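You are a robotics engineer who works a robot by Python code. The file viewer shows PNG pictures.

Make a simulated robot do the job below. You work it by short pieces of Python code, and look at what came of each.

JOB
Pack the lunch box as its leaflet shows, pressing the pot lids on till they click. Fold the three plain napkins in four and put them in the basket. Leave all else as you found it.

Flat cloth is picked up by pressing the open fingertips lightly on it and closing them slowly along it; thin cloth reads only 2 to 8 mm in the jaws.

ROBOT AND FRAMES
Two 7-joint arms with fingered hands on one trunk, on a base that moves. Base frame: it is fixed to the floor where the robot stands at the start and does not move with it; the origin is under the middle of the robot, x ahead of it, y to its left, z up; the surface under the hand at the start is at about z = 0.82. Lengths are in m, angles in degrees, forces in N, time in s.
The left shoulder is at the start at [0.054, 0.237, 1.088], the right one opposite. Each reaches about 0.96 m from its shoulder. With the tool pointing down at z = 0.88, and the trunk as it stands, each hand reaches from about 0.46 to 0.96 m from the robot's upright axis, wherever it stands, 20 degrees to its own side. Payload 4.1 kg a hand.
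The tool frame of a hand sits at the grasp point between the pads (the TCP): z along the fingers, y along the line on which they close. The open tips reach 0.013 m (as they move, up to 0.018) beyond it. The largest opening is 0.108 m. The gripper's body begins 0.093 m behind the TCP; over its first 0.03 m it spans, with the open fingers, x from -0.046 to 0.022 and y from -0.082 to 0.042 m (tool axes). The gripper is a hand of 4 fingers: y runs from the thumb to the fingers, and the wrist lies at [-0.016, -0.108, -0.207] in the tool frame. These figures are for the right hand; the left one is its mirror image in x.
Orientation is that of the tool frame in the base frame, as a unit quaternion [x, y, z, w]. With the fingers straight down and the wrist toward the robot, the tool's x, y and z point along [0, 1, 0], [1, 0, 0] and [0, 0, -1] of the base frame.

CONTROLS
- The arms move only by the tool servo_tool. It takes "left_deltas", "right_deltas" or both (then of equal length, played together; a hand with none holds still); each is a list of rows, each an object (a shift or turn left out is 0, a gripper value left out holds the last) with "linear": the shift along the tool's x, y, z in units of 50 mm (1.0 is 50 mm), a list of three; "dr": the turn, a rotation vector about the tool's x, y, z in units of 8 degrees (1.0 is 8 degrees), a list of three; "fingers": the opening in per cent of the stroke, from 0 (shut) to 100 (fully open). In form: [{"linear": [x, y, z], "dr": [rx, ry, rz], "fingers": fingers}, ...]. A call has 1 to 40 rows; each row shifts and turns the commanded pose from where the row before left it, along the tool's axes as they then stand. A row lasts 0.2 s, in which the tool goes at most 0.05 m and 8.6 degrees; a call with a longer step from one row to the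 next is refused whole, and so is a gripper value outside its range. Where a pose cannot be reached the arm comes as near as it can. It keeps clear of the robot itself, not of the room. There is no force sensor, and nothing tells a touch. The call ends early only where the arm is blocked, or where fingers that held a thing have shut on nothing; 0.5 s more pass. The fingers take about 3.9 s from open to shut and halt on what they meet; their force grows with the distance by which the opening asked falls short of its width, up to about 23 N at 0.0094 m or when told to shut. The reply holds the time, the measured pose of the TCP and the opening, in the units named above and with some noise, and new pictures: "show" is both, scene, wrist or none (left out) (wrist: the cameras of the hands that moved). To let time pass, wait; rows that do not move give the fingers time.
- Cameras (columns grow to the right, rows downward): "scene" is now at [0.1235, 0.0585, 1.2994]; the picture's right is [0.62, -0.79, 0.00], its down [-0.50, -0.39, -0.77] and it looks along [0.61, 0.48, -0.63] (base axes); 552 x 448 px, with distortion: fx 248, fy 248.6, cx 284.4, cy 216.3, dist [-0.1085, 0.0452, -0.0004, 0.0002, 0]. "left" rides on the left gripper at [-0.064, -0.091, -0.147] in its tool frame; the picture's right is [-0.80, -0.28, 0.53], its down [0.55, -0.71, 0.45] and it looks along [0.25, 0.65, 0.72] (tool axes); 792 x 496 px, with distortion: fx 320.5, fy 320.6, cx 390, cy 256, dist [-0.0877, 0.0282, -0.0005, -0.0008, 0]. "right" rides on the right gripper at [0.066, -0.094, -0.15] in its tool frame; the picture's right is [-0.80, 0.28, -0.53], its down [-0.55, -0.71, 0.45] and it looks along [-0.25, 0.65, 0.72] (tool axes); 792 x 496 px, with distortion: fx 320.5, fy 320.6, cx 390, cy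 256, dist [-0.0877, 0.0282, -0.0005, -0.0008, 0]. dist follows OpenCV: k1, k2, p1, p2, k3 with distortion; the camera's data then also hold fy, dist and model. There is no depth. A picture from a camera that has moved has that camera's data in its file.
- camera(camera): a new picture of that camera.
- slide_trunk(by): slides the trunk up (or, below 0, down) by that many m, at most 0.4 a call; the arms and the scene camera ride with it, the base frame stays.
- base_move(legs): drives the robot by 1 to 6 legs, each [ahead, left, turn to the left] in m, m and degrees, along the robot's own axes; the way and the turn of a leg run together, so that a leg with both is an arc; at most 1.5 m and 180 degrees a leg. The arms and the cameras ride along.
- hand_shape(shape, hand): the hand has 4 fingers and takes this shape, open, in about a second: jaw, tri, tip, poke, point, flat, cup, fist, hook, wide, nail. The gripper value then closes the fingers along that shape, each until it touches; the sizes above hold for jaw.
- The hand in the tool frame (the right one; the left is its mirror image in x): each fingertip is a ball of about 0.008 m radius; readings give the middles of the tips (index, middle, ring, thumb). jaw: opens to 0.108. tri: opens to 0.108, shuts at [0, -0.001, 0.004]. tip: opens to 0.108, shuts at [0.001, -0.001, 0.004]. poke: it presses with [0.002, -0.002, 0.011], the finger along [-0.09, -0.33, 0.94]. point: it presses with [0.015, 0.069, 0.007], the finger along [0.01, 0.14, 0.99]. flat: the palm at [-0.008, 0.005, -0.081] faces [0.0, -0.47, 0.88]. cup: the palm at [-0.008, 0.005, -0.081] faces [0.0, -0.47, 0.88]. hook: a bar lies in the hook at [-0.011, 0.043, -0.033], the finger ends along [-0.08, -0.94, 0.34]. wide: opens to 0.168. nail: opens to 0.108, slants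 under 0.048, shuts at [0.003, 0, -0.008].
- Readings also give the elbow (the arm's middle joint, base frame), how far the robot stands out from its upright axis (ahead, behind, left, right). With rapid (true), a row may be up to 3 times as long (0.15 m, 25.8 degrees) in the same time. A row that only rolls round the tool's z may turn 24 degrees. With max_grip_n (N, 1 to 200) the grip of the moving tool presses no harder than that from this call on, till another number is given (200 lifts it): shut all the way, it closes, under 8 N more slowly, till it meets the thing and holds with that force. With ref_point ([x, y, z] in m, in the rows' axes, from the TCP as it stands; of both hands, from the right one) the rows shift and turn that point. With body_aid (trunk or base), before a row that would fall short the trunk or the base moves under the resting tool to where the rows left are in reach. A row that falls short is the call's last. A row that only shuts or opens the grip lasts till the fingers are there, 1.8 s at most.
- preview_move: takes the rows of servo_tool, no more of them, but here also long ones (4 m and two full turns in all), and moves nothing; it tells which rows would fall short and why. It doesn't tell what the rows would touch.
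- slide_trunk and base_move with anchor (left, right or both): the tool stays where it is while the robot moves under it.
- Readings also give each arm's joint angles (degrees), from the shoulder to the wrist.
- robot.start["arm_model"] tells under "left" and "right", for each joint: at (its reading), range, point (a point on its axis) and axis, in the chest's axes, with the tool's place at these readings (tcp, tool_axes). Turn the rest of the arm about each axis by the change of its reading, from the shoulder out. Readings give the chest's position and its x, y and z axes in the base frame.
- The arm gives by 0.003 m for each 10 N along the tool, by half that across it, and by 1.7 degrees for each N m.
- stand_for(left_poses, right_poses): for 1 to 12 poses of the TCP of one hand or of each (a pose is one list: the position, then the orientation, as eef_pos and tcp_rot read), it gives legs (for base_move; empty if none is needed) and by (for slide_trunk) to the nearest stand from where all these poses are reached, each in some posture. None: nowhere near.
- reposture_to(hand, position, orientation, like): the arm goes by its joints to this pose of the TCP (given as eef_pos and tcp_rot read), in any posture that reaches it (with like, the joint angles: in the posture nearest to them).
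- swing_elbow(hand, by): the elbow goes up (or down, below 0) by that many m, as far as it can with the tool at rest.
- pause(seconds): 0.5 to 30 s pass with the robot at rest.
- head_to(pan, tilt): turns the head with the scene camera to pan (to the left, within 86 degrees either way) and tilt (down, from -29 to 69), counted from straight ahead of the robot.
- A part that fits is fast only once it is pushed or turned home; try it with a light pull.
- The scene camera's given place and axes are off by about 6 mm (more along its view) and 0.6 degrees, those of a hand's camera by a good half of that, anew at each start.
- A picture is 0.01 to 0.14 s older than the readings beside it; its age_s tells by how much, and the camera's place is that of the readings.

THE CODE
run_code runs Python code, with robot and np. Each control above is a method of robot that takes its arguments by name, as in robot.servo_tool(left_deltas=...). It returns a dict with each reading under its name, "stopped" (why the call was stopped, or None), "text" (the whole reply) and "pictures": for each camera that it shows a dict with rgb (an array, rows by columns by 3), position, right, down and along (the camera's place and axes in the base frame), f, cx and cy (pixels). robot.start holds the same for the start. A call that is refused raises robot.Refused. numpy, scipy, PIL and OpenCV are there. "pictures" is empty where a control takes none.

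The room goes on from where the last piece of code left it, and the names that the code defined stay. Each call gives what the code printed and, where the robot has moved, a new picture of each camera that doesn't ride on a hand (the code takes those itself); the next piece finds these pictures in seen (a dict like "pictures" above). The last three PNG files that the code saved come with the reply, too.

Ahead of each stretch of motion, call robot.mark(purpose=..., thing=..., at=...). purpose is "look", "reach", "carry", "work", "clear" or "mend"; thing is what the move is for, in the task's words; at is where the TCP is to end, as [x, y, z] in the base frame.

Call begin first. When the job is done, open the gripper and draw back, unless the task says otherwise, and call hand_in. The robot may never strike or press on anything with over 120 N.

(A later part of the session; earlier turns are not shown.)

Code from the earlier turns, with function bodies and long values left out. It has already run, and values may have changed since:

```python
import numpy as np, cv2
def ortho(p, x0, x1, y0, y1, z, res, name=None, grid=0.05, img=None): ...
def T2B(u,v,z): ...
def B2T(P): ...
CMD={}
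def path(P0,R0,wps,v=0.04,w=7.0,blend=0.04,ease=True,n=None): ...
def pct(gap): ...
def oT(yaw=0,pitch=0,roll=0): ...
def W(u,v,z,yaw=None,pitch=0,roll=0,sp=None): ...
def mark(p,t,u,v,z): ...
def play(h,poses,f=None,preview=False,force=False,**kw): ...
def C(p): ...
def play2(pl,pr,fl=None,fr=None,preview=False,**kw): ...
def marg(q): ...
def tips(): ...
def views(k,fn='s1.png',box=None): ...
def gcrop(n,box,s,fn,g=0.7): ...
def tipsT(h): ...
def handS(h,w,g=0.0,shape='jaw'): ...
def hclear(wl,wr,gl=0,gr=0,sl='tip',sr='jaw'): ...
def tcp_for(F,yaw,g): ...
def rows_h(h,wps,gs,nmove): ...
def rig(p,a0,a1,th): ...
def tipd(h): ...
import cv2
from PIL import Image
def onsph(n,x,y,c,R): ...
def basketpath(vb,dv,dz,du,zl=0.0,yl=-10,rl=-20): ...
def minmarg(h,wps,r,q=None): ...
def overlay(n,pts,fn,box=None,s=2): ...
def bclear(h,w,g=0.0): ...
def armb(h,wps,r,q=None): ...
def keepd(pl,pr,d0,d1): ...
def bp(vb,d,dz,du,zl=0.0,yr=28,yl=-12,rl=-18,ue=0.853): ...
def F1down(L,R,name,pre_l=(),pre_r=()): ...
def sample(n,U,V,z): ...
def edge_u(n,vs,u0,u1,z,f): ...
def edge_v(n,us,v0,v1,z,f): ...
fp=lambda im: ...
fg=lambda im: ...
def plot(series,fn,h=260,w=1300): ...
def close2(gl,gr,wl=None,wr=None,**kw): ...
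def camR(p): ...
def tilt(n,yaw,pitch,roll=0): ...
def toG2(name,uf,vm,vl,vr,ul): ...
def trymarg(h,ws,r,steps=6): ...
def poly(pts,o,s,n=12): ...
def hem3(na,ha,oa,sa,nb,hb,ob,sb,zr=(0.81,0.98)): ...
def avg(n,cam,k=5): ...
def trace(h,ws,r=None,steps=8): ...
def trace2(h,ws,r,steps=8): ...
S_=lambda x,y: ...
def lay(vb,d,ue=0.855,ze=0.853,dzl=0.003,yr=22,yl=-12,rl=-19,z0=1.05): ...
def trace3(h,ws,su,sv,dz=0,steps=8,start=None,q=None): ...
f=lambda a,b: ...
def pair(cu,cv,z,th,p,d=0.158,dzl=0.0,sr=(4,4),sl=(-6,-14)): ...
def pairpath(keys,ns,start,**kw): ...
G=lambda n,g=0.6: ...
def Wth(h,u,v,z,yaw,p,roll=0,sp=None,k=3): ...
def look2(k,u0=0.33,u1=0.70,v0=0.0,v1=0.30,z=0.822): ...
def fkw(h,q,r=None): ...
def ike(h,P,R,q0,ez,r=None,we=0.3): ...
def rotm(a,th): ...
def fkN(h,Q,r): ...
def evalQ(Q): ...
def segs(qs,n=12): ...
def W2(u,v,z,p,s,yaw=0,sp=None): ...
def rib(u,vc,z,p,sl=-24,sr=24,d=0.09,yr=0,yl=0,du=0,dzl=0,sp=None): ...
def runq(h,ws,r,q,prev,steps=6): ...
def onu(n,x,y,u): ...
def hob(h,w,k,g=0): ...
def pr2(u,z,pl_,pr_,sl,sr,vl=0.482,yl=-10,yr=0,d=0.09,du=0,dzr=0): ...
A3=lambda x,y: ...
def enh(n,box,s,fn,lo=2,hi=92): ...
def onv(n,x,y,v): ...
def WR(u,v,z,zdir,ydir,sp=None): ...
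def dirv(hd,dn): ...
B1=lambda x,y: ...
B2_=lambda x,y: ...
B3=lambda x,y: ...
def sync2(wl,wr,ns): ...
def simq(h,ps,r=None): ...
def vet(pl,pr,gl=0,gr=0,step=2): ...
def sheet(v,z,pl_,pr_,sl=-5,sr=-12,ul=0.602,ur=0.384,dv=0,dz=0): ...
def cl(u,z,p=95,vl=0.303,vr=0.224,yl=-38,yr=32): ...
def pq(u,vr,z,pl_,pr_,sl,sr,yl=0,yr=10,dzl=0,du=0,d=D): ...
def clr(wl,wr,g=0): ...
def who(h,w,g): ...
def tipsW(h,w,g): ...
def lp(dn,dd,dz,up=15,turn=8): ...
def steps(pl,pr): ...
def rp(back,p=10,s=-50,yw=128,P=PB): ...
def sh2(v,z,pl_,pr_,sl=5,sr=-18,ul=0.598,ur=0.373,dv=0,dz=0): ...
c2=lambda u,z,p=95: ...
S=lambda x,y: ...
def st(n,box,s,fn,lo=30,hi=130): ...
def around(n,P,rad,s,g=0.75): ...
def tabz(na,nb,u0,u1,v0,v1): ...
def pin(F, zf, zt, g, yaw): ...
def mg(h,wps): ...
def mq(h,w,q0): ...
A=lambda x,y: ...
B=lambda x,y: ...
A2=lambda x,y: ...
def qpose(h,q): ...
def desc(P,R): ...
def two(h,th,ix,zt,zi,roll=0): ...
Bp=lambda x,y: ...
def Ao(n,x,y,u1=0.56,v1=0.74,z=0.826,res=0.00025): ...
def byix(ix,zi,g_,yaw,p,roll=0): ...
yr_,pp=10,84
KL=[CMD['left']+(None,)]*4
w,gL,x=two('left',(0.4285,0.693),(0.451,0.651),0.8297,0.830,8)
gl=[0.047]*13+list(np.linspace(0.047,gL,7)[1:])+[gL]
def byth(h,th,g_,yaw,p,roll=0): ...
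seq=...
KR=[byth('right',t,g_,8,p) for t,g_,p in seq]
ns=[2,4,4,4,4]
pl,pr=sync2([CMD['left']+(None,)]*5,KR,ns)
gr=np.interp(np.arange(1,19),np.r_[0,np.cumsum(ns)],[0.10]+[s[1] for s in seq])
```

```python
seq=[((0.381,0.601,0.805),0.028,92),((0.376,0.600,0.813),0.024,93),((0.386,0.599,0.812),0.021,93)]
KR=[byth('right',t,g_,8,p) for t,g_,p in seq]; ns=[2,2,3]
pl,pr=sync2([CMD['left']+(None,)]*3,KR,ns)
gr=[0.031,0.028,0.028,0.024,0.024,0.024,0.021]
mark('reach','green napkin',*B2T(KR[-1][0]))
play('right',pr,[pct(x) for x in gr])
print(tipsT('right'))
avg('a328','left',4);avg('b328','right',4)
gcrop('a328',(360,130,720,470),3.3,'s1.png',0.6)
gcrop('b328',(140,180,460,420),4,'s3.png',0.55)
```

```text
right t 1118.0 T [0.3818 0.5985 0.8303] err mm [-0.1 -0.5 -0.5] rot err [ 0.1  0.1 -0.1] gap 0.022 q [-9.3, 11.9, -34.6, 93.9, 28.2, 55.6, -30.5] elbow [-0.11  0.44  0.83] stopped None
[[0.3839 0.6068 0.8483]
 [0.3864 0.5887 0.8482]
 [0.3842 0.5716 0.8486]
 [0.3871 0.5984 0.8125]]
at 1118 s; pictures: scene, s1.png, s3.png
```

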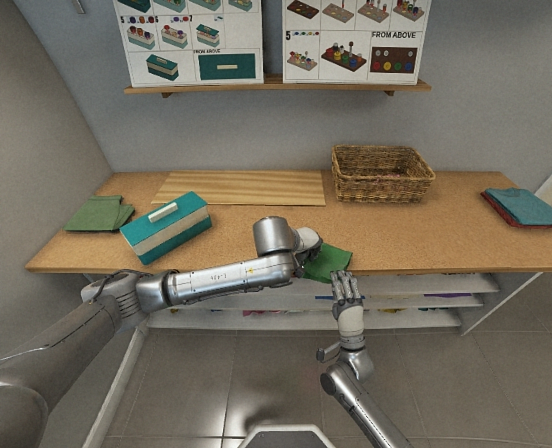

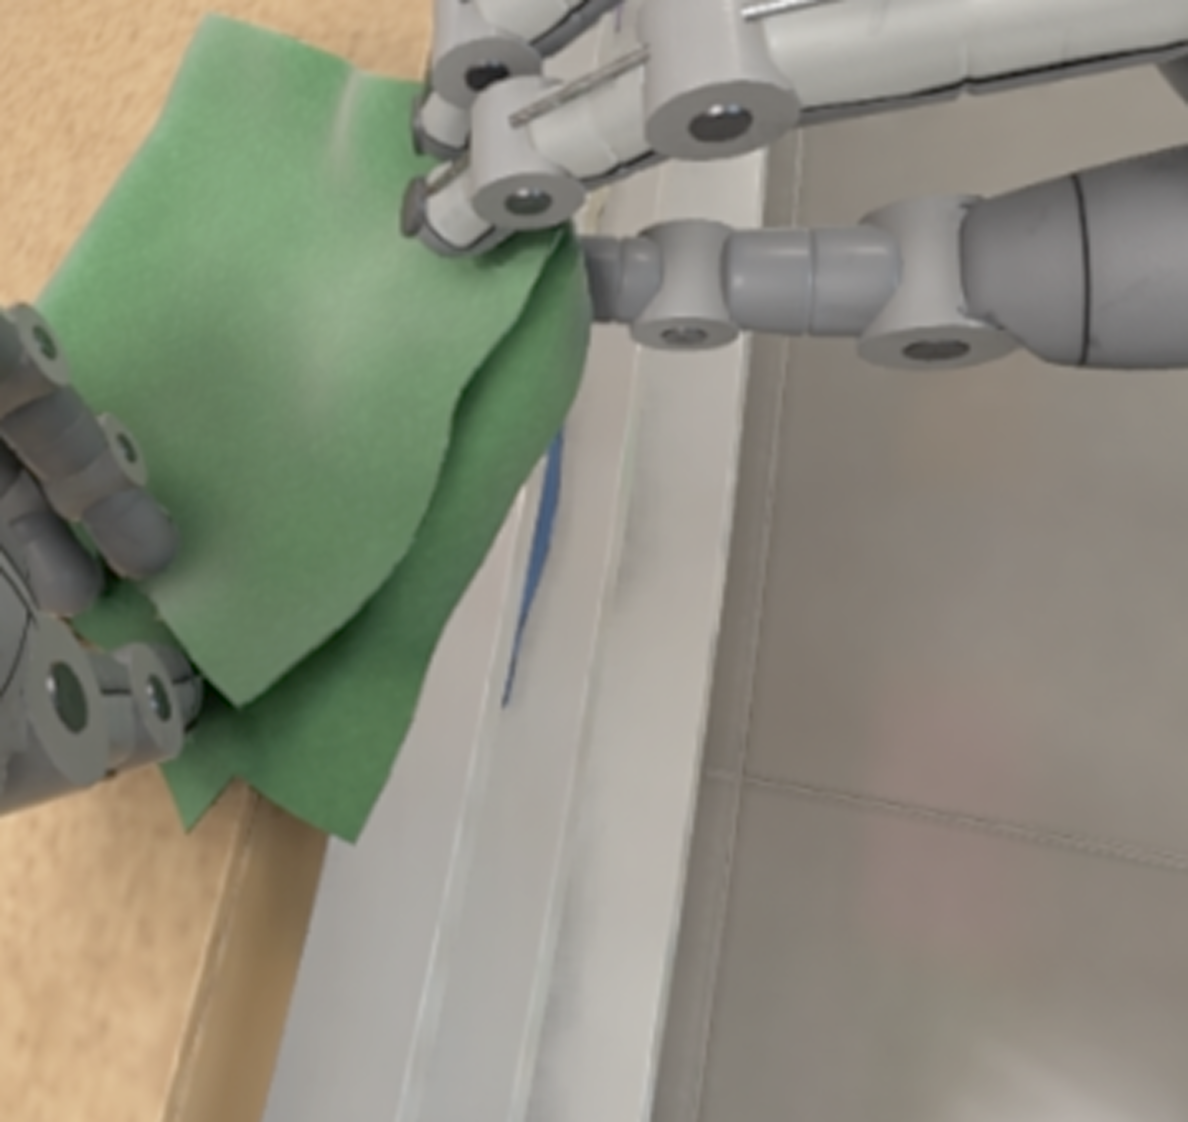

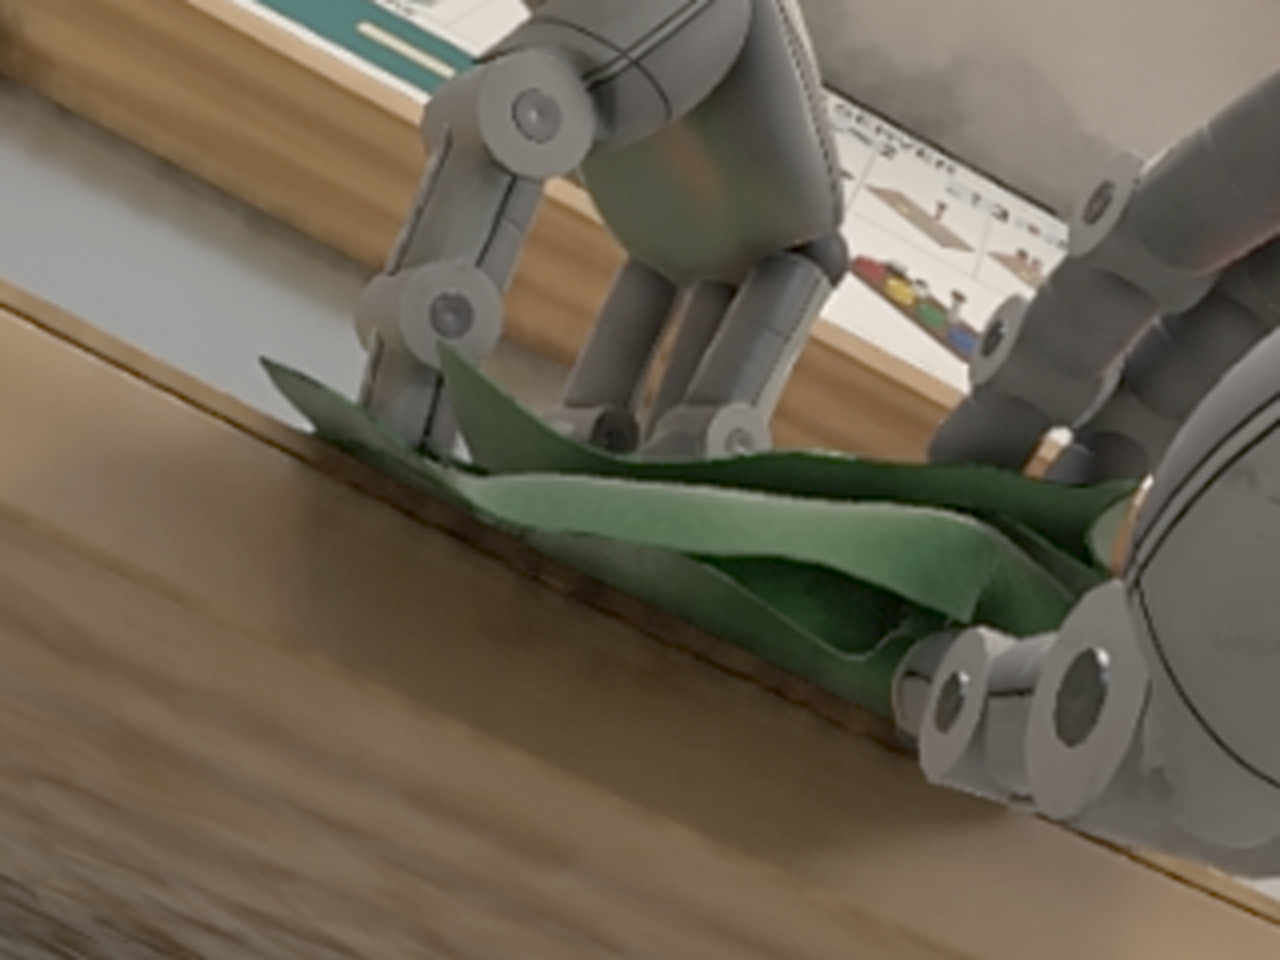

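```python
seq=[((0.379,0.598,0.814),0.021,93),((0.372,0.597,0.816),0.021,93)]
KR=[byth('right',t,g_,8,p) for t,g_,p in seq]
pl,pr=sync2([CMD['left']+(None,)]*2,KR,[2,2])
mark('reach','green napkin',*B2T(KR[-1][0]))
play('right',pr)
print(tipsT('right'))
avg('a329','left',4);avg('b329','right',4)
gcrop('a329',(420,140,680,370),4.5,'s1.png',0.6)
gcrop('b329',(240,240,460,400),5.5,'s3.png',0.55)
```

```text
right t 1119.2 T [0.3677 0.5961 0.8342] err mm [-0.3 -0.9 -0.6] rot err [0.  0.2 0. ] gap 0.022 q [-11.4, 12.4, -34.7, 96.2, 27.5, 55.2, -30.7] elbow [-0.13  0.43  0.83] stopped None
[[0.3697 0.6045 0.8522]
 [0.3723 0.5863 0.8521]
 [0.3701 0.5693 0.8525]
 [0.3729 0.5961 0.8164]]
at 1119 s; pictures: scene, s1.png, s3.png
```

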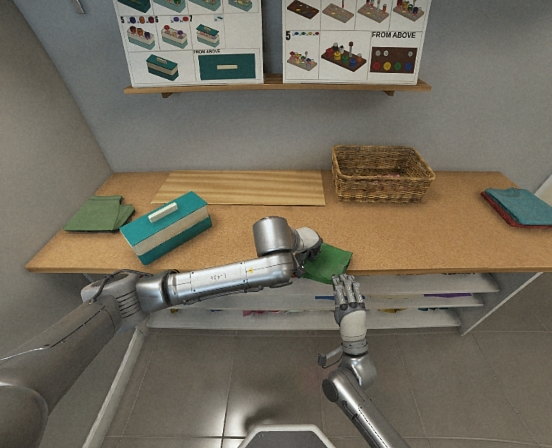

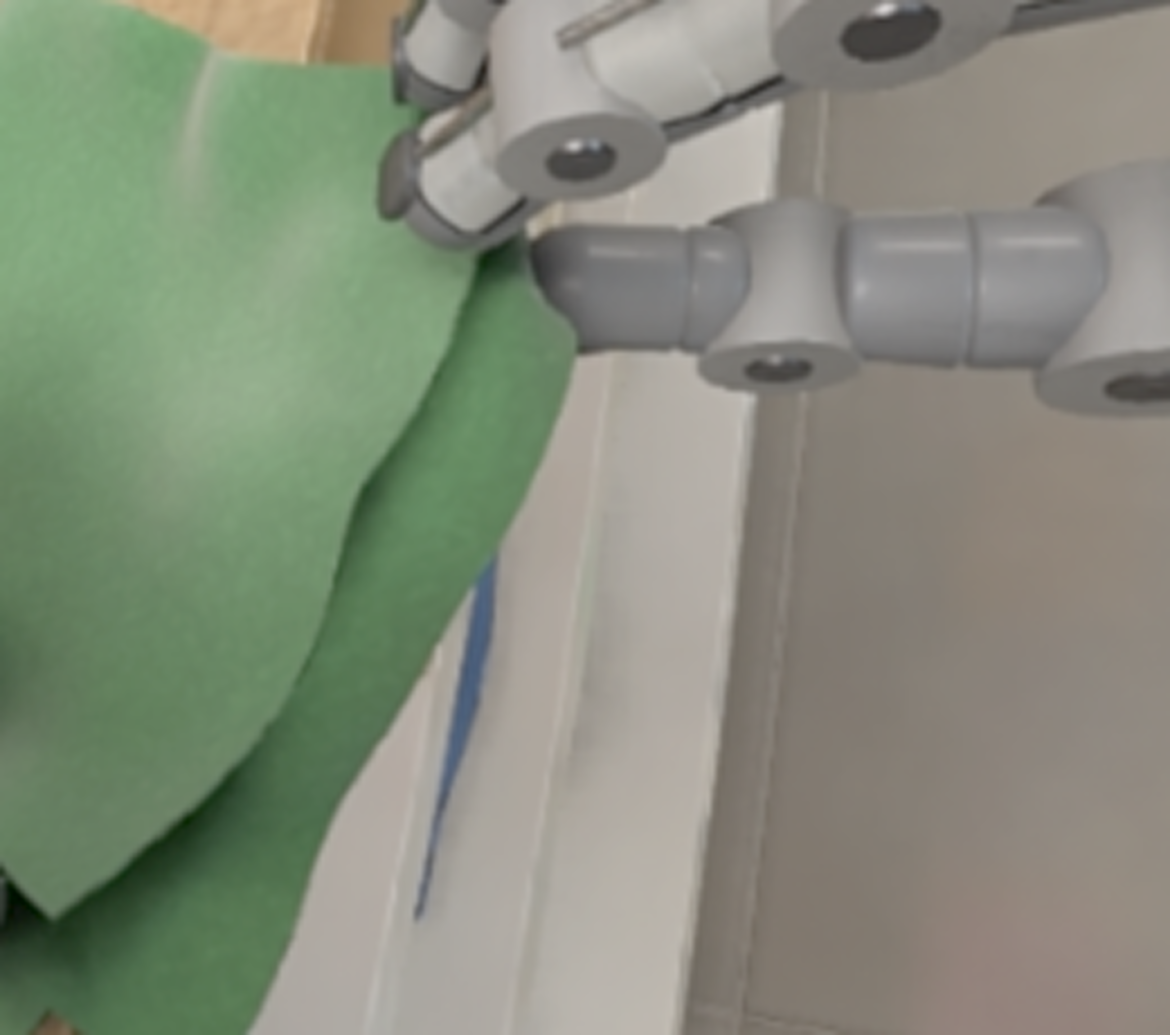

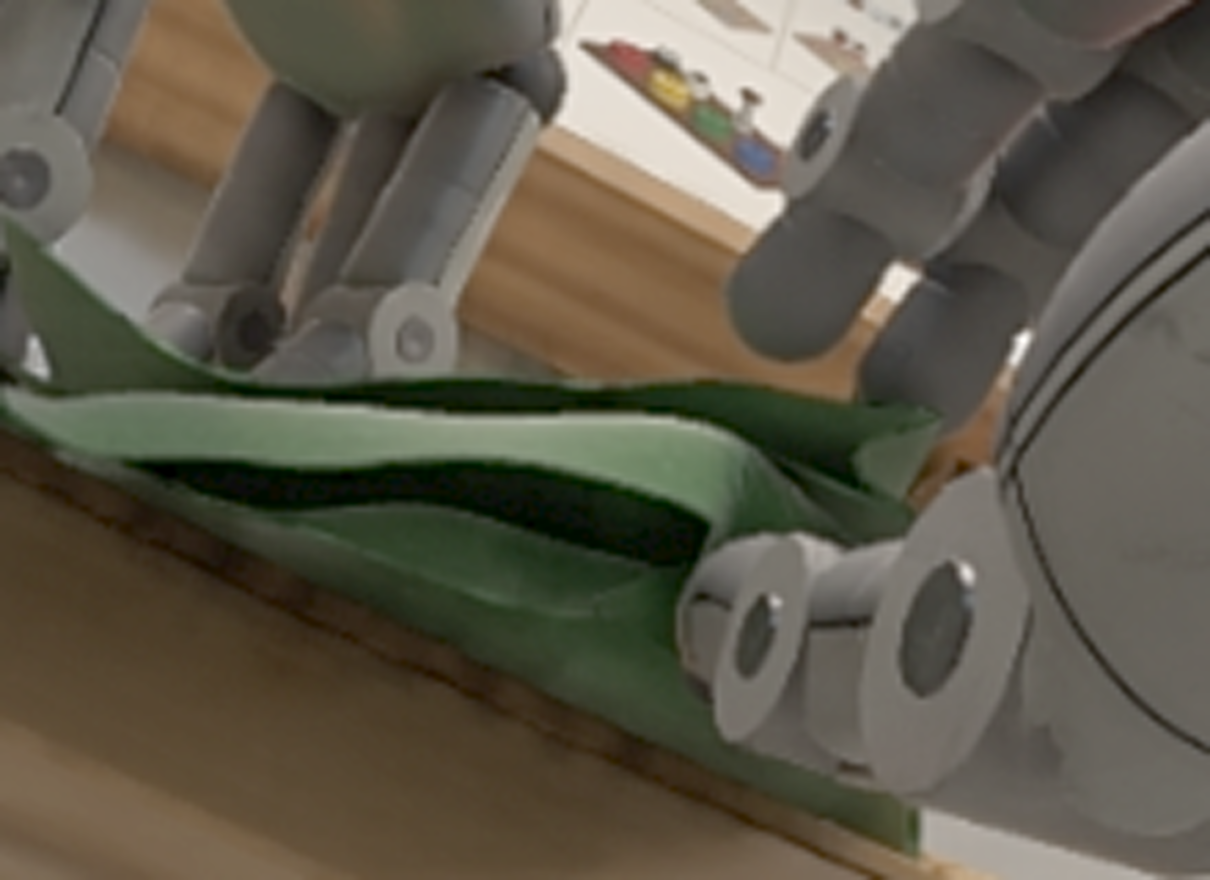

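```python
seq=[((0.377,0.606,0.8145),0.029,96),((0.385,0.612,0.813),0.032,98),((0.394,0.614,0.812),0.032,98)]
KR=[byth('right',t,g_,10,p) for t,g_,p in seq]
print([hclear(CMD['left'],k,0.02,0.032,'jaw','jaw') for k in KR])
pl,pr=sync2([CMD['left']+(None,)]*3,KR,[2,2,2])
mark('reach','green napkin',*B2T(KR[-1][0]))
play('right',pr,[pct(x) for x in (0.026,0.03,0.033,0.033,0.033,0.033)])
print(tipsT('right'))
avg('a330','left',4);avg('b330','right',4)
gcrop('a330',(420,140,680,370),4.5,'s1.png',0.6)
gcrop('b330',(220,240,460,420),5,'s3.png',0.55)
```

```text
[(0.066, 14, 16), (0.059, 16, 12), (0.05, 14, 16)]
right t 1120.7 T [0.3866 0.6141 0.8355] err mm [-0.9 -0.1 -0.3] rot err [-0.2 -0.3  0.1] gap 0.0345 q [-5.5, 11.7, -36.8, 88.3, 26.1, 62.6, -28.3] elbow [-0.09  0.44  0.83] stopped None
[[0.386  0.6221 0.8595]
 [0.3886 0.6039 0.8592]
 [0.3878 0.5875 0.8604]
 [0.3935 0.6128 0.8115]]
at 1121 s; pictures: scene, s1.png, s3.png
```

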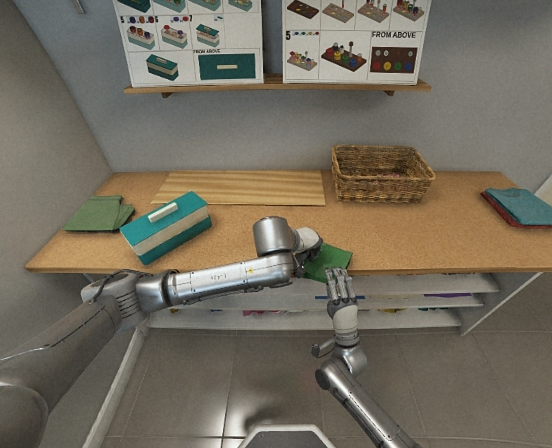

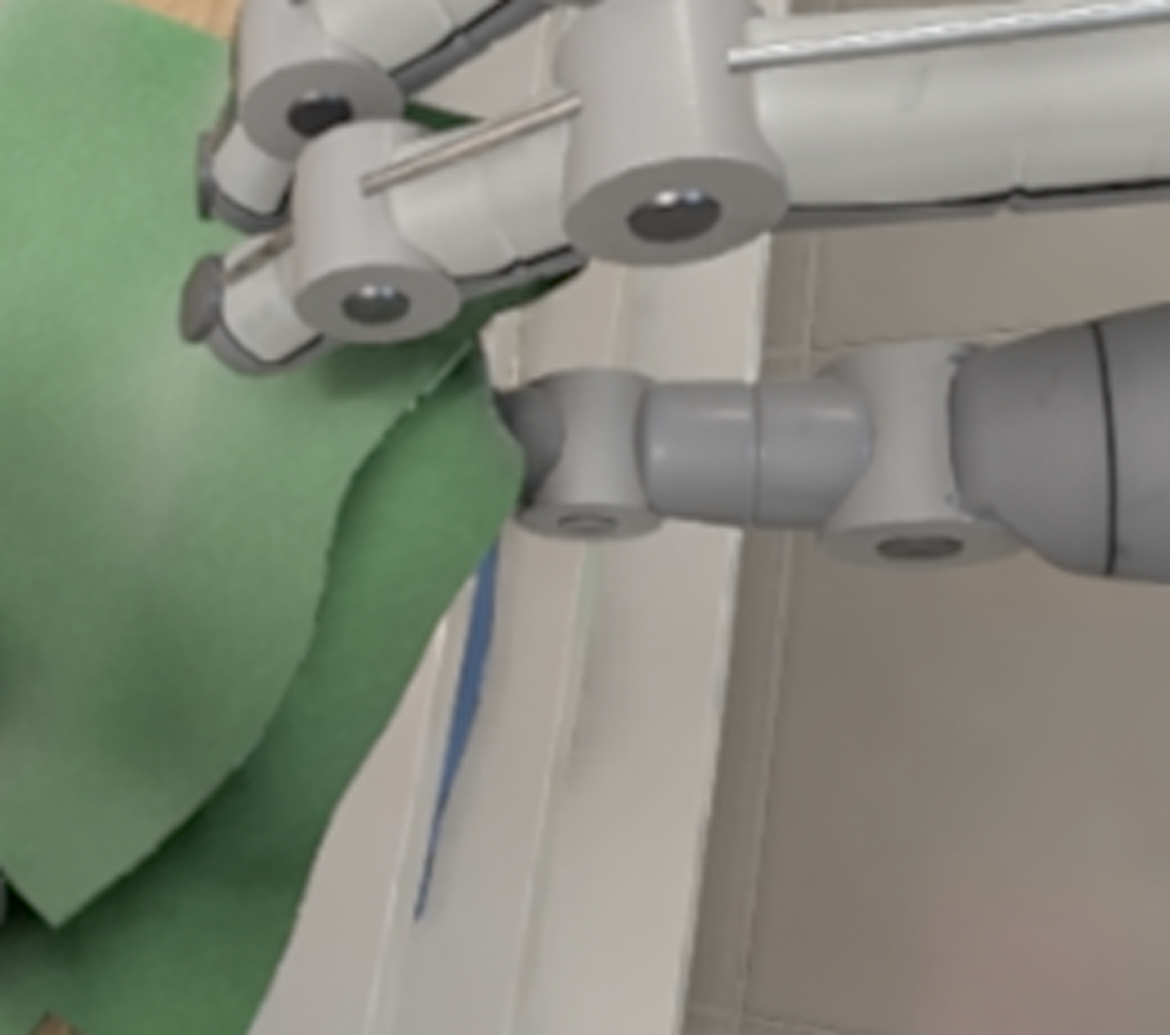

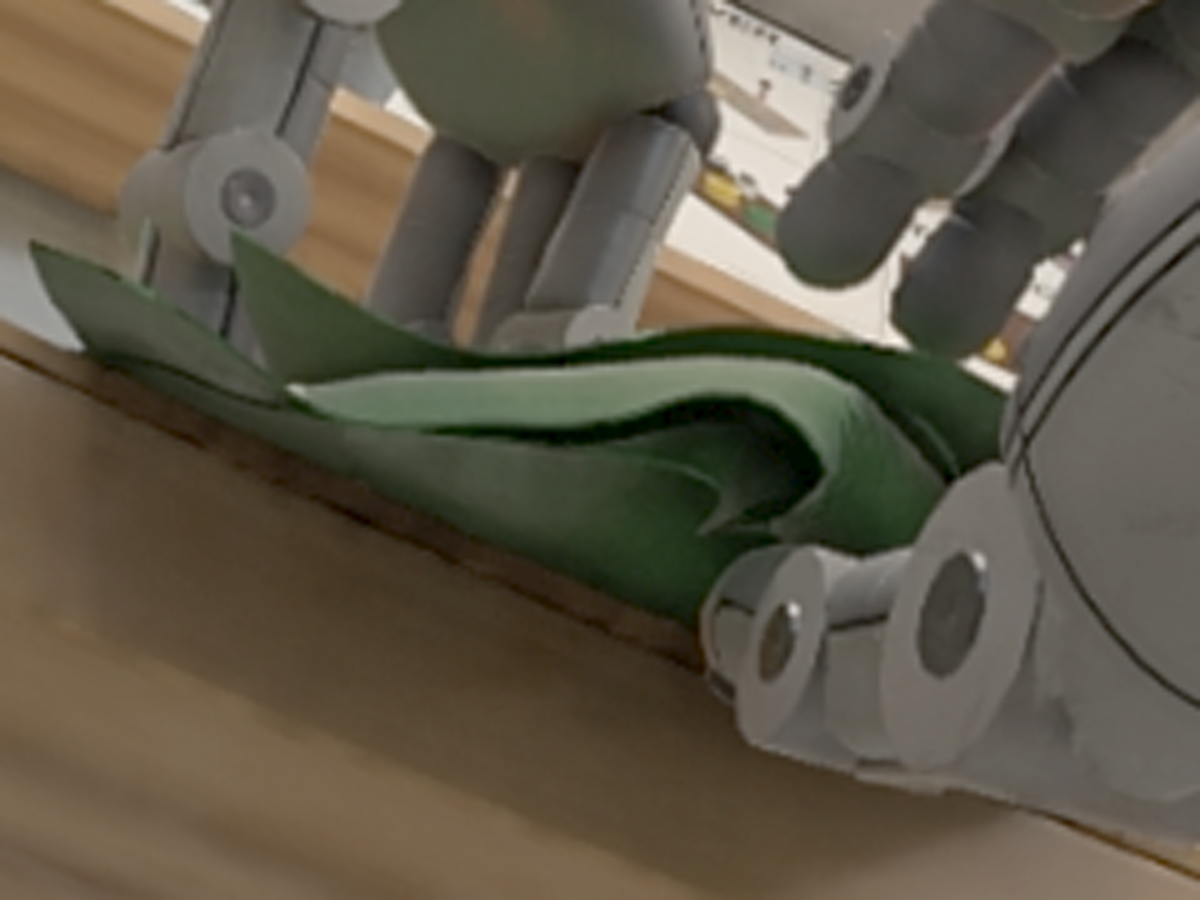

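```python
seq=[((0.392,0.603,0.812),0.028,95),((0.390,0.599,0.814),0.016,92),((0.390,0.599,0.8155),0.0,90)]
KR=[byth('right',t,g_,10,p) for t,g_,p in seq]
pl,pr=sync2([CMD['left']+(None,)]*3,KR,[3,3,4]); pr+=[pr[-1]]*3
gr=[0.034,0.031,0.028,0.024,0.02,0.016,0.012,0.008,0.004,0,0,0,0]
mark('reach','green napkin',*B2T(KR[-1][0]))
play('right',pr,[pct(x) for x in gr],max_grip_n=20)
print(tipd('right'))
avg('a331','left',4);avg('b331','right',4)
gcrop('a331',(360,130,720,470),3.3,'s1.png',0.6)
gcrop('b331',(220,240,460,420),5,'s3.png',0.55)
```

```text
right t 1123.8 T [0.3862 0.5972 0.8235] err mm [-1.  -0.3 -0.5] rot err [-0.  -0.2  0.2] gap 0.0097 q [-9.5, 13.0, -34.0, 94.8, 28.6, 51.8, -28.8] elbow [-0.12  0.43  0.83] stopped None
(array([[0.3894, 0.6056, 0.8354],
       [0.391 , 0.5874, 0.8357],
       [0.392 , 0.5709, 0.834 ],
       [0.3866, 0.5996, 0.8181]]), array([0.0185, 0.0219]))
at 1124 s; pictures: scene, s1.png, s3.png
```

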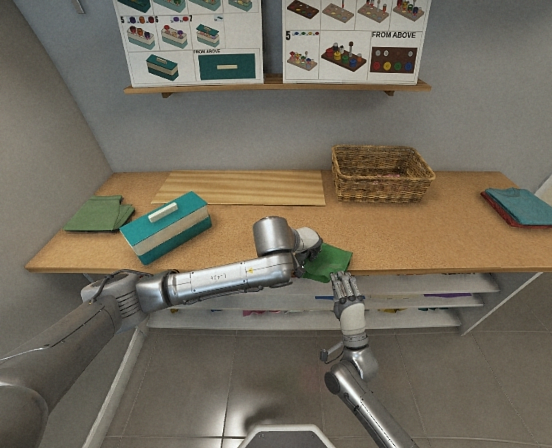

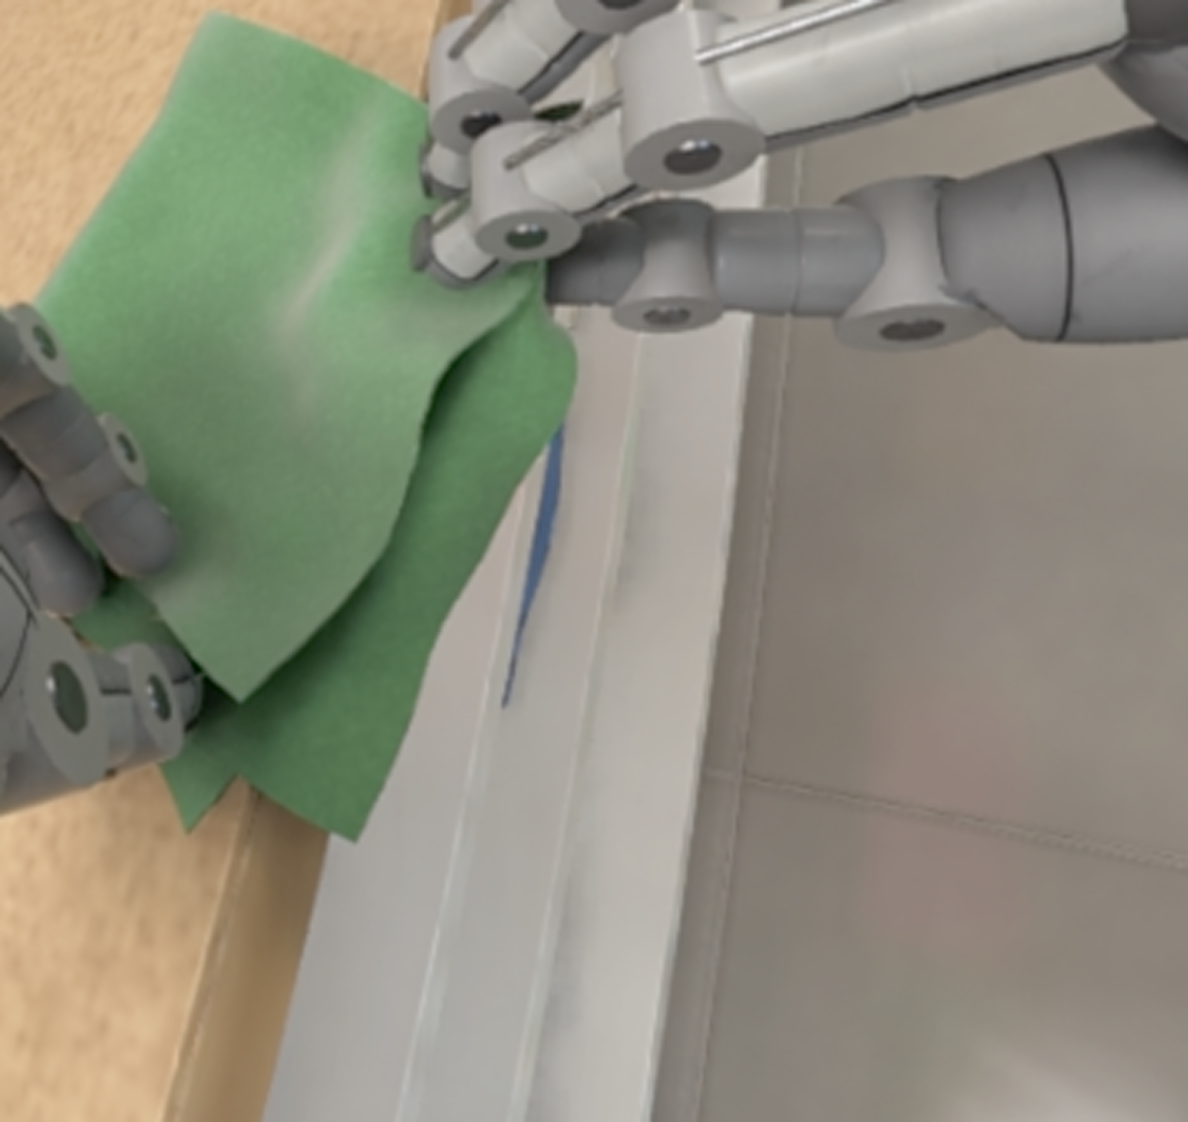

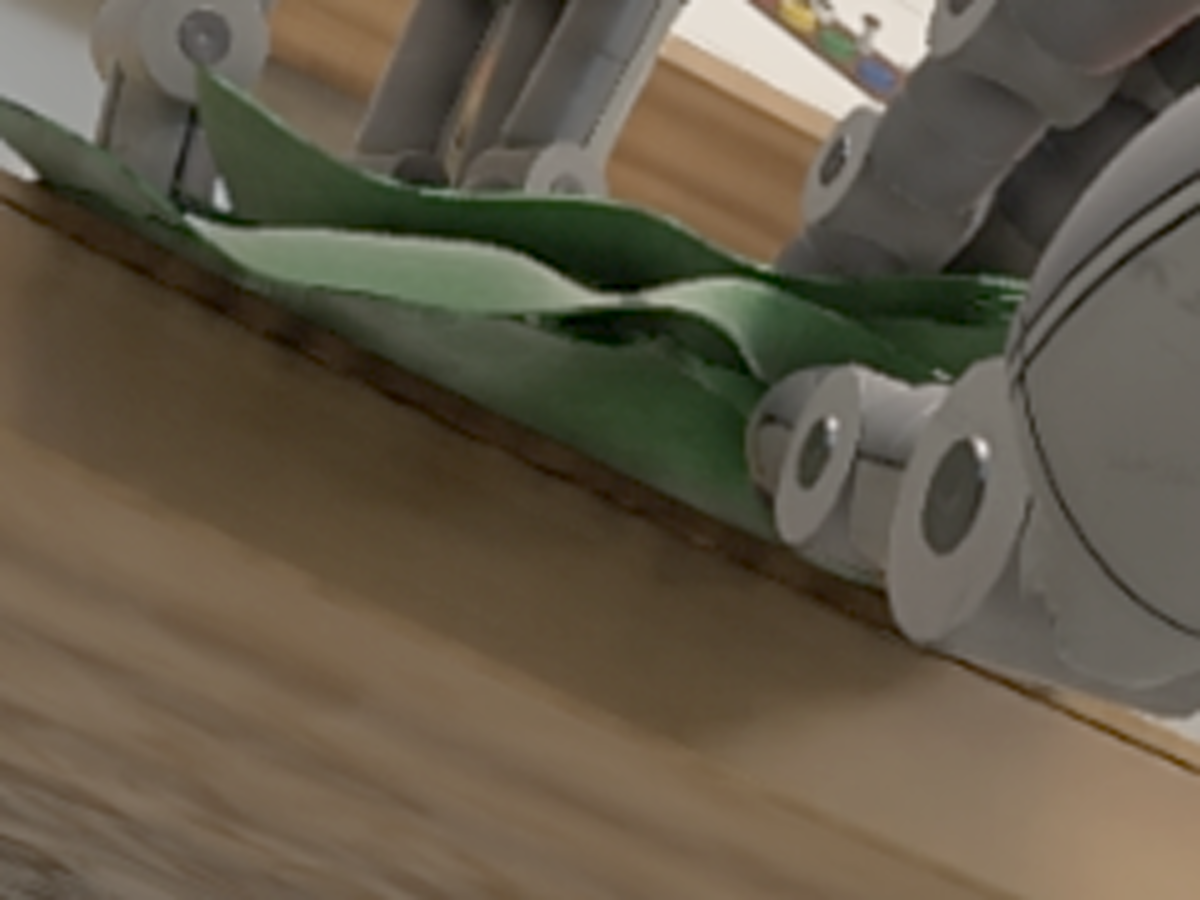

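```python
wL=byth('left',(0.400,0.684,0.804),0.045,-40,95)
print(B2T(wL[0]),hclear(wL,CMD['right'],0.045,0.005,'jaw','jaw'),tipsW('left',wL,0.045).round(3))
P0,R0=CMD['left']; up=[(P0+[0,0,0.004],R0),(P0+[0,0,0.014],R0)]
best=[]
for y1,p1,y2,p2,r2 in ((-45,22,-42,58,0),(-35,22,-32,58,0),(-25,22,-25,58,0),(-55,22,-50,58,0),(-30,25,-30,58,15),(-30,25,-30,58,-15)):
    mid=[W(0.425,0.695,0.872,(y1-49)/2,10,4),W(0.385,0.715,0.885,y1,p1),W(0.352,0.722,0.858,y2,p2,r2),byth('left',(0.365,0.705,0.800),0.045,-40,92),wL]
    ps=up+path(*up[-1],mid,n=22); Q,e=simq('left',ps)
    print((y1,p1,y2,p2,r2),round(min(marg(q) for q in Q)),round(e,2),[tuple(q[4:].round().astype(int).tolist()) for q in Q[5::3]],Q[-1].round())
```

```text
[0.3941432  0.68587284 0.83462057] (0.047, 0, 0) [[0.389 0.678 0.865]
 [0.402 0.693 0.865]
 [0.41  0.709 0.865]
 [0.4   0.684 0.804]]
(-45, 22, -42, 58, 0) 19 0.0 [(14, -59, 39), (-1, -44, 38), (-15, -23, 35), (-19, 0, 28), (-16, 24, 19), (-11, 46, 11), (-7, 59, 8)] [  2.  -2. -33.  71.  -7.  59.   8.]
(-35, 22, -32, 58, 0) 13 0.0 [(9, -68, 45), (-11, -56, 49), (-33, -34, 52), (-47, 0, 46), (-39, 28, 33), (-30, 51, 23), (-24, 63, 18)] [ -0. -10. -20.  67. -24.  63.  18.]
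(-25, 22, -25, 58, 0) 4 0.0 [(8, -74, 48), (-14, -70, 56), (-41, -50, 67), (-79, -36, 99), (-107, -47, 137), (-123, -64, 158), (-129, -75, 168)] [  29.   21.  -71.   64. -129.  -75.  168.]
(-55, 22, -50, 58, 0) 20 0.0 [(25, -52, 31), (13, -37, 28), (4, -19, 23), (1, 2, 16), (2, 22, 8), (4, 44, 1), (7, 57, -1)] [  5.   4. -42.  74.   7.  57.  -1.]
(-30, 25, -30, 58, 15) 3 0.0 [(6, -70, 47), (-16, -61, 52), (-43, -41, 57), (-89, -24, 94), (-114, -43, 136), (-126, -62, 158), (-131, -74, 169)] [  28.   21.  -69.   64. -131.  -74.  169.]
(-30, 25, -30, 58, -15) 10 0.0 [(7, -70, 47), (-14, -60, 54), (-35, -36, 62), (-48, -2, 60), (-42, 28, 42), (-34, 52, 28), (-29, 65, 20)] [ -0. -13. -17.  66. -29.  65.  20.]
at 1124 s; pictures: none, as the robot has not moved
```

```python
mid=[W(0.425,0.695,0.872,-53,10,4),W(0.385,0.718,0.885,-57,22),W(0.352,0.725,0.858,-52,58,0),byth('left',(0.365,0.707,0.798),0.045,-43,90),wL]
pl=up+path(*up[-1],mid,n=22); pr=[CMD['right']]*len(pl)
gl=[0.02,0.024]+list(np.interp(np.arange(22),[0,10,21],[0.027,0.045,0.045]))
print(steps(pl,pr)); aa,ob=vet(pl[2:],pr[2:],0.045,0.005,1)
tt=[tipsW('left',p,g_) for p,g_ in zip(pl,gl)]; print([t[3].round(3).tolist() for t in tt[::3]])
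assert aa>0.02 and ob['table']>0.003
mark('reach','green napkin',*B2T(wL[0]))
play('left',pl,[pct(x) for x in gl])
views(332,'s1.png')
avg('a332','left',4);avg('b332','right',4);avg('s332','scene',4)
gcrop('a332',(330,220,630,420),4,'s2.png',0.55)
gcrop('s332',(270,220,380,320),8,'s3.png',0.6)
print(tipsT('left'))
```

```text
[(np.float64(0.019), np.float64(4.6)), (np.float64(0.0), np.float64(0.0))]
marg 20 36 err 0.0 0.0 arm-arm 0.047 {'table': 0.009} d 0.089 0.135 qL [  6.   5. -45.  75.  11.  57.  -4.] qR [ -9.  13. -34.  95.  29.  51. -29.]
[[0.431, 0.689, 0.834], [0.414, 0.711, 0.862], [0.382, 0.733, 0.869], [0.363, 0.739, 0.856], [0.352, 0.739, 0.839], [0.35, 0.732, 0.824], [0.356, 0.72, 0.81], [0.374, 0.702, 0.799]]
left t 1129.1 T [0.3944 0.686  0.8337] err mm [ 0.3  0.1 -0.9] rot err [ 0.1 -0.2 -0.1] gap 0.044 q [5.2, 4.4, -43.3, 74.5, 8.5, 57.1, -2.4] elbow [-0.02  0.98  0.82] stopped None
[[0.3898 0.6787 0.8643]
 [0.4018 0.6928 0.8639]
 [0.4112 0.7085 0.8651]
 [0.4007 0.685  0.8043]]
at 1129 s; pictures: scene, s1.png, s2.png, s3.png
```

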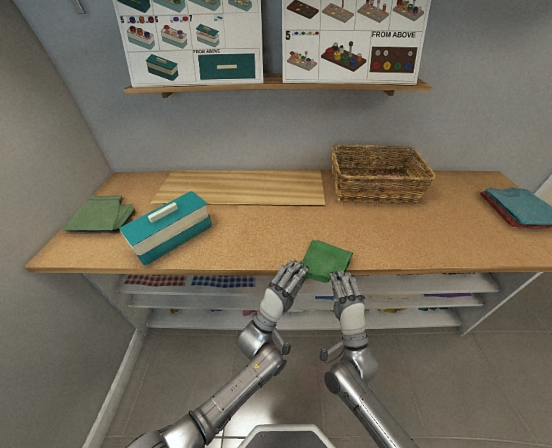

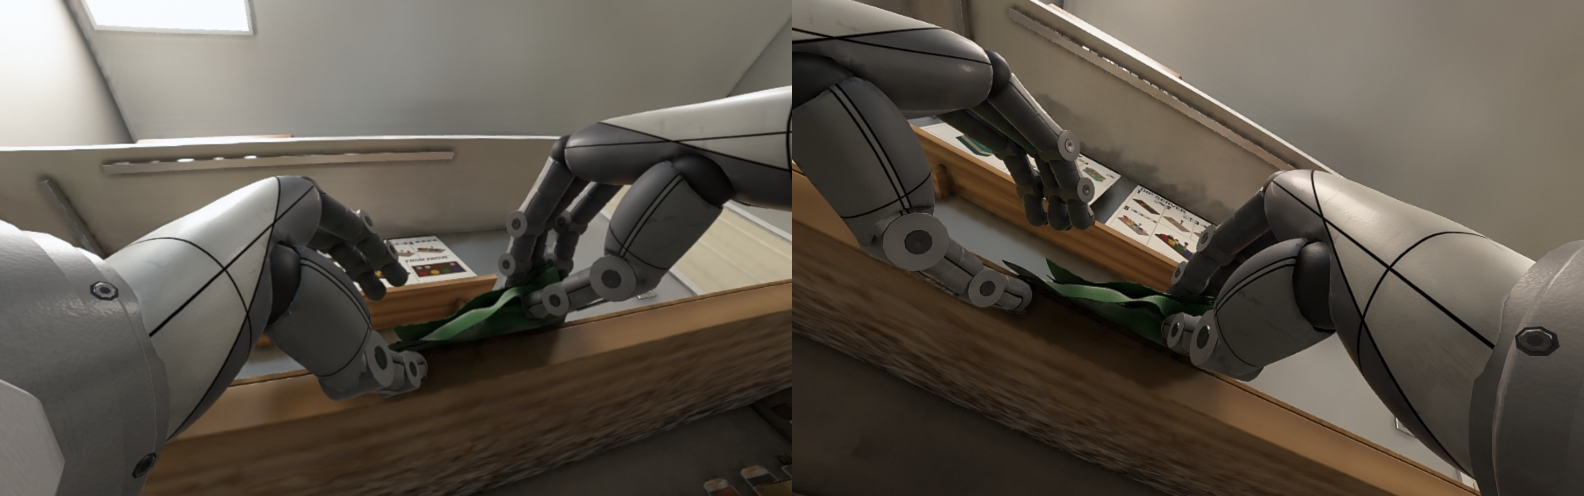

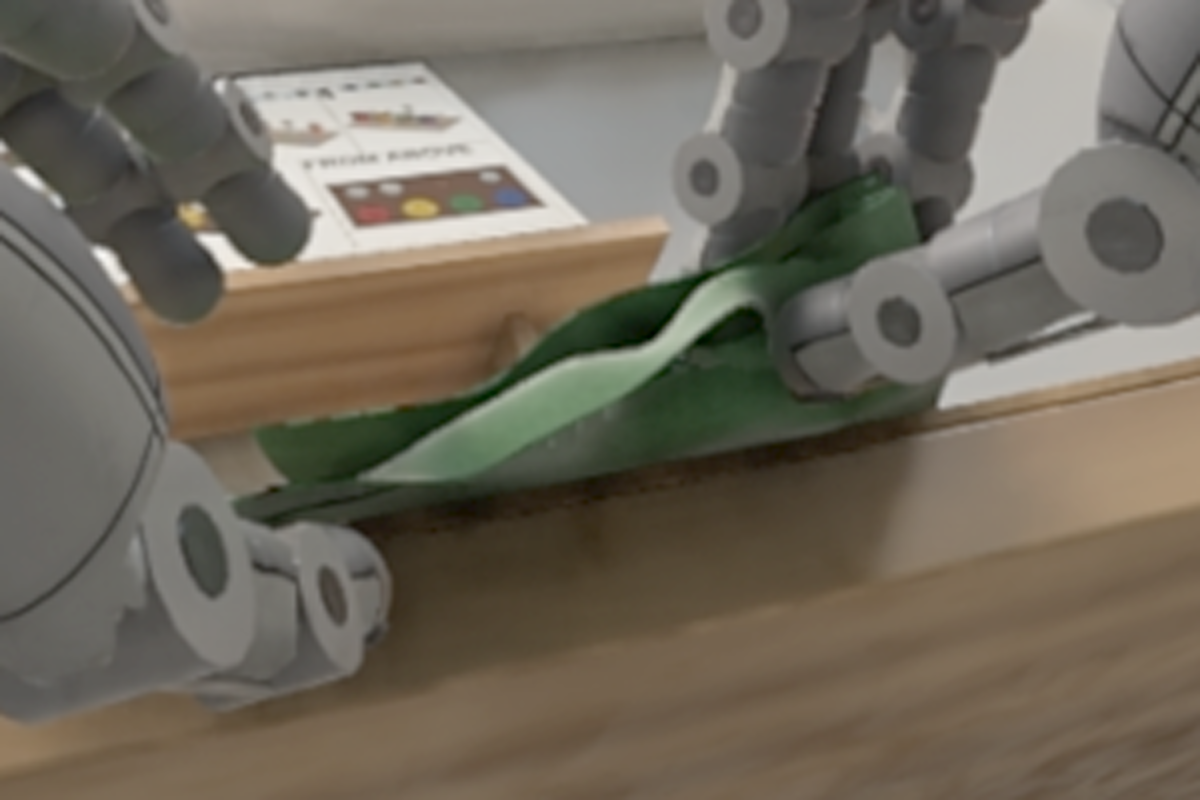

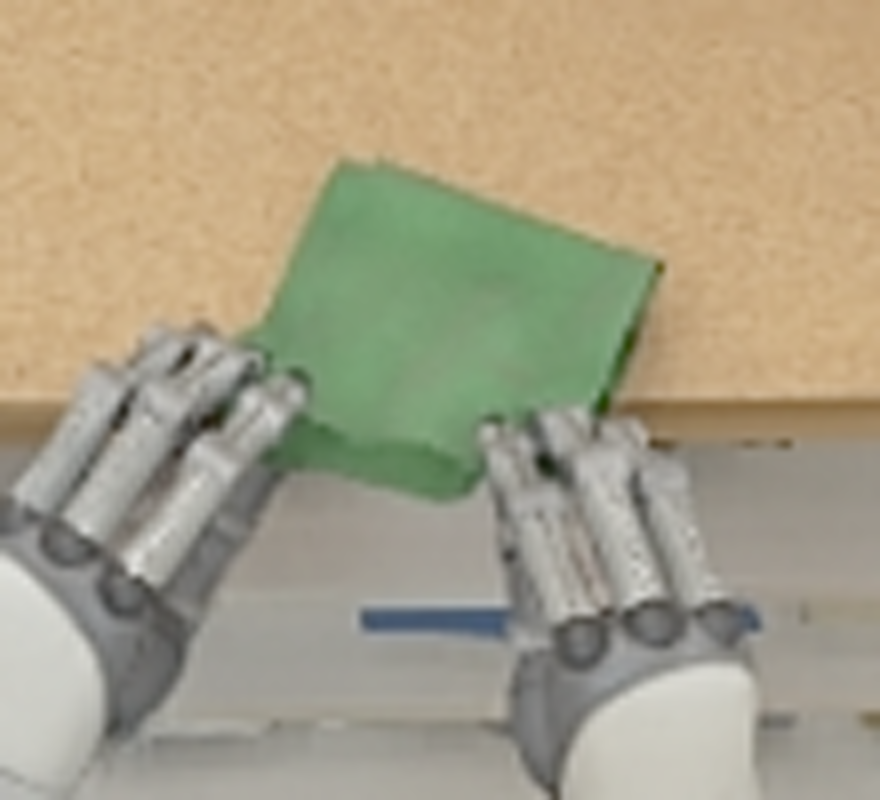

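```python
KR=[W(0.382,0.578,0.826,20,89),W(0.378,0.557,0.827,32,88)]
KL=[byth('left',(0.4005,0.661,0.805),0.045,-39,96),byth('left',(0.400,0.636,0.806),0.045,-38,96)]
pl,pr=sync2(KL,KR,[5,5]); print(steps(pl,pr)); aa,ob=vet(pl,pr,0.045,0.005,1)
assert aa>0.015
mark('work','green napkin',0.378,0.557,0.827)
play2(pl,pr)
print(tipd('right'))
views(333,'s1.png')
avg('a333','left',4);avg('b333','right',4);avg('s333','scene',4)
Image.fromarray(np.vstack([cv2.resize(G('a333')[240:400,340:620],None,fx=4,fy=4,interpolation=cv2.INTER_CUBIC),cv2.resize(G('b333')[230:390,160:440],None,fx=4,fy=4,interpolation=cv2.INTER_CUBIC)])).save('s2.png')
gcrop('s333',(285,220,395,320),8,'s3.png',0.6)
```

```text
[(np.float64(0.005), np.float64(0.3)), (np.float64(0.004), np.float64(2.4))]
marg 21 37 err 0.0 0.0 arm-arm 0.052 {'table': 0.008} d 0.083 0.089 qL [  6.  -2. -44.  70.   8.  58.  -7.] qR [ -4.  32. -40.  94.  29.  54.  -7.]
left t 1131.6 T [0.3939 0.6381 0.8359] err mm [ 0.2  0.1 -0.6] rot err [-0.1 -0.2 -0.2] gap 0.044 q [6.7, -1.1, -45.2, 70.0, 10.0, 58.4, -8.1] elbow [-0.02  0.94  0.83] stopped None
right t 1131.6 T [0.3776 0.5561 0.8258] err mm [-0.4 -0.9 -1.2] rot err [0.  0.2 0.1] gap 0.0066 q [-3.9, 32.8, -40.8, 94.4, 29.1, 55.0, -7.2] elbow [-0.08  0.31  0.87] stopped None
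(array([[0.3769, 0.5653, 0.8378],
       [0.387 , 0.55  , 0.8379],
       [0.393 , 0.5333, 0.834 ],
       [0.3769, 0.5584, 0.8204]]), array([0.0187, 0.0219]))
at 1132 s; pictures: scene, s1.png, s2.png, s3.png
```

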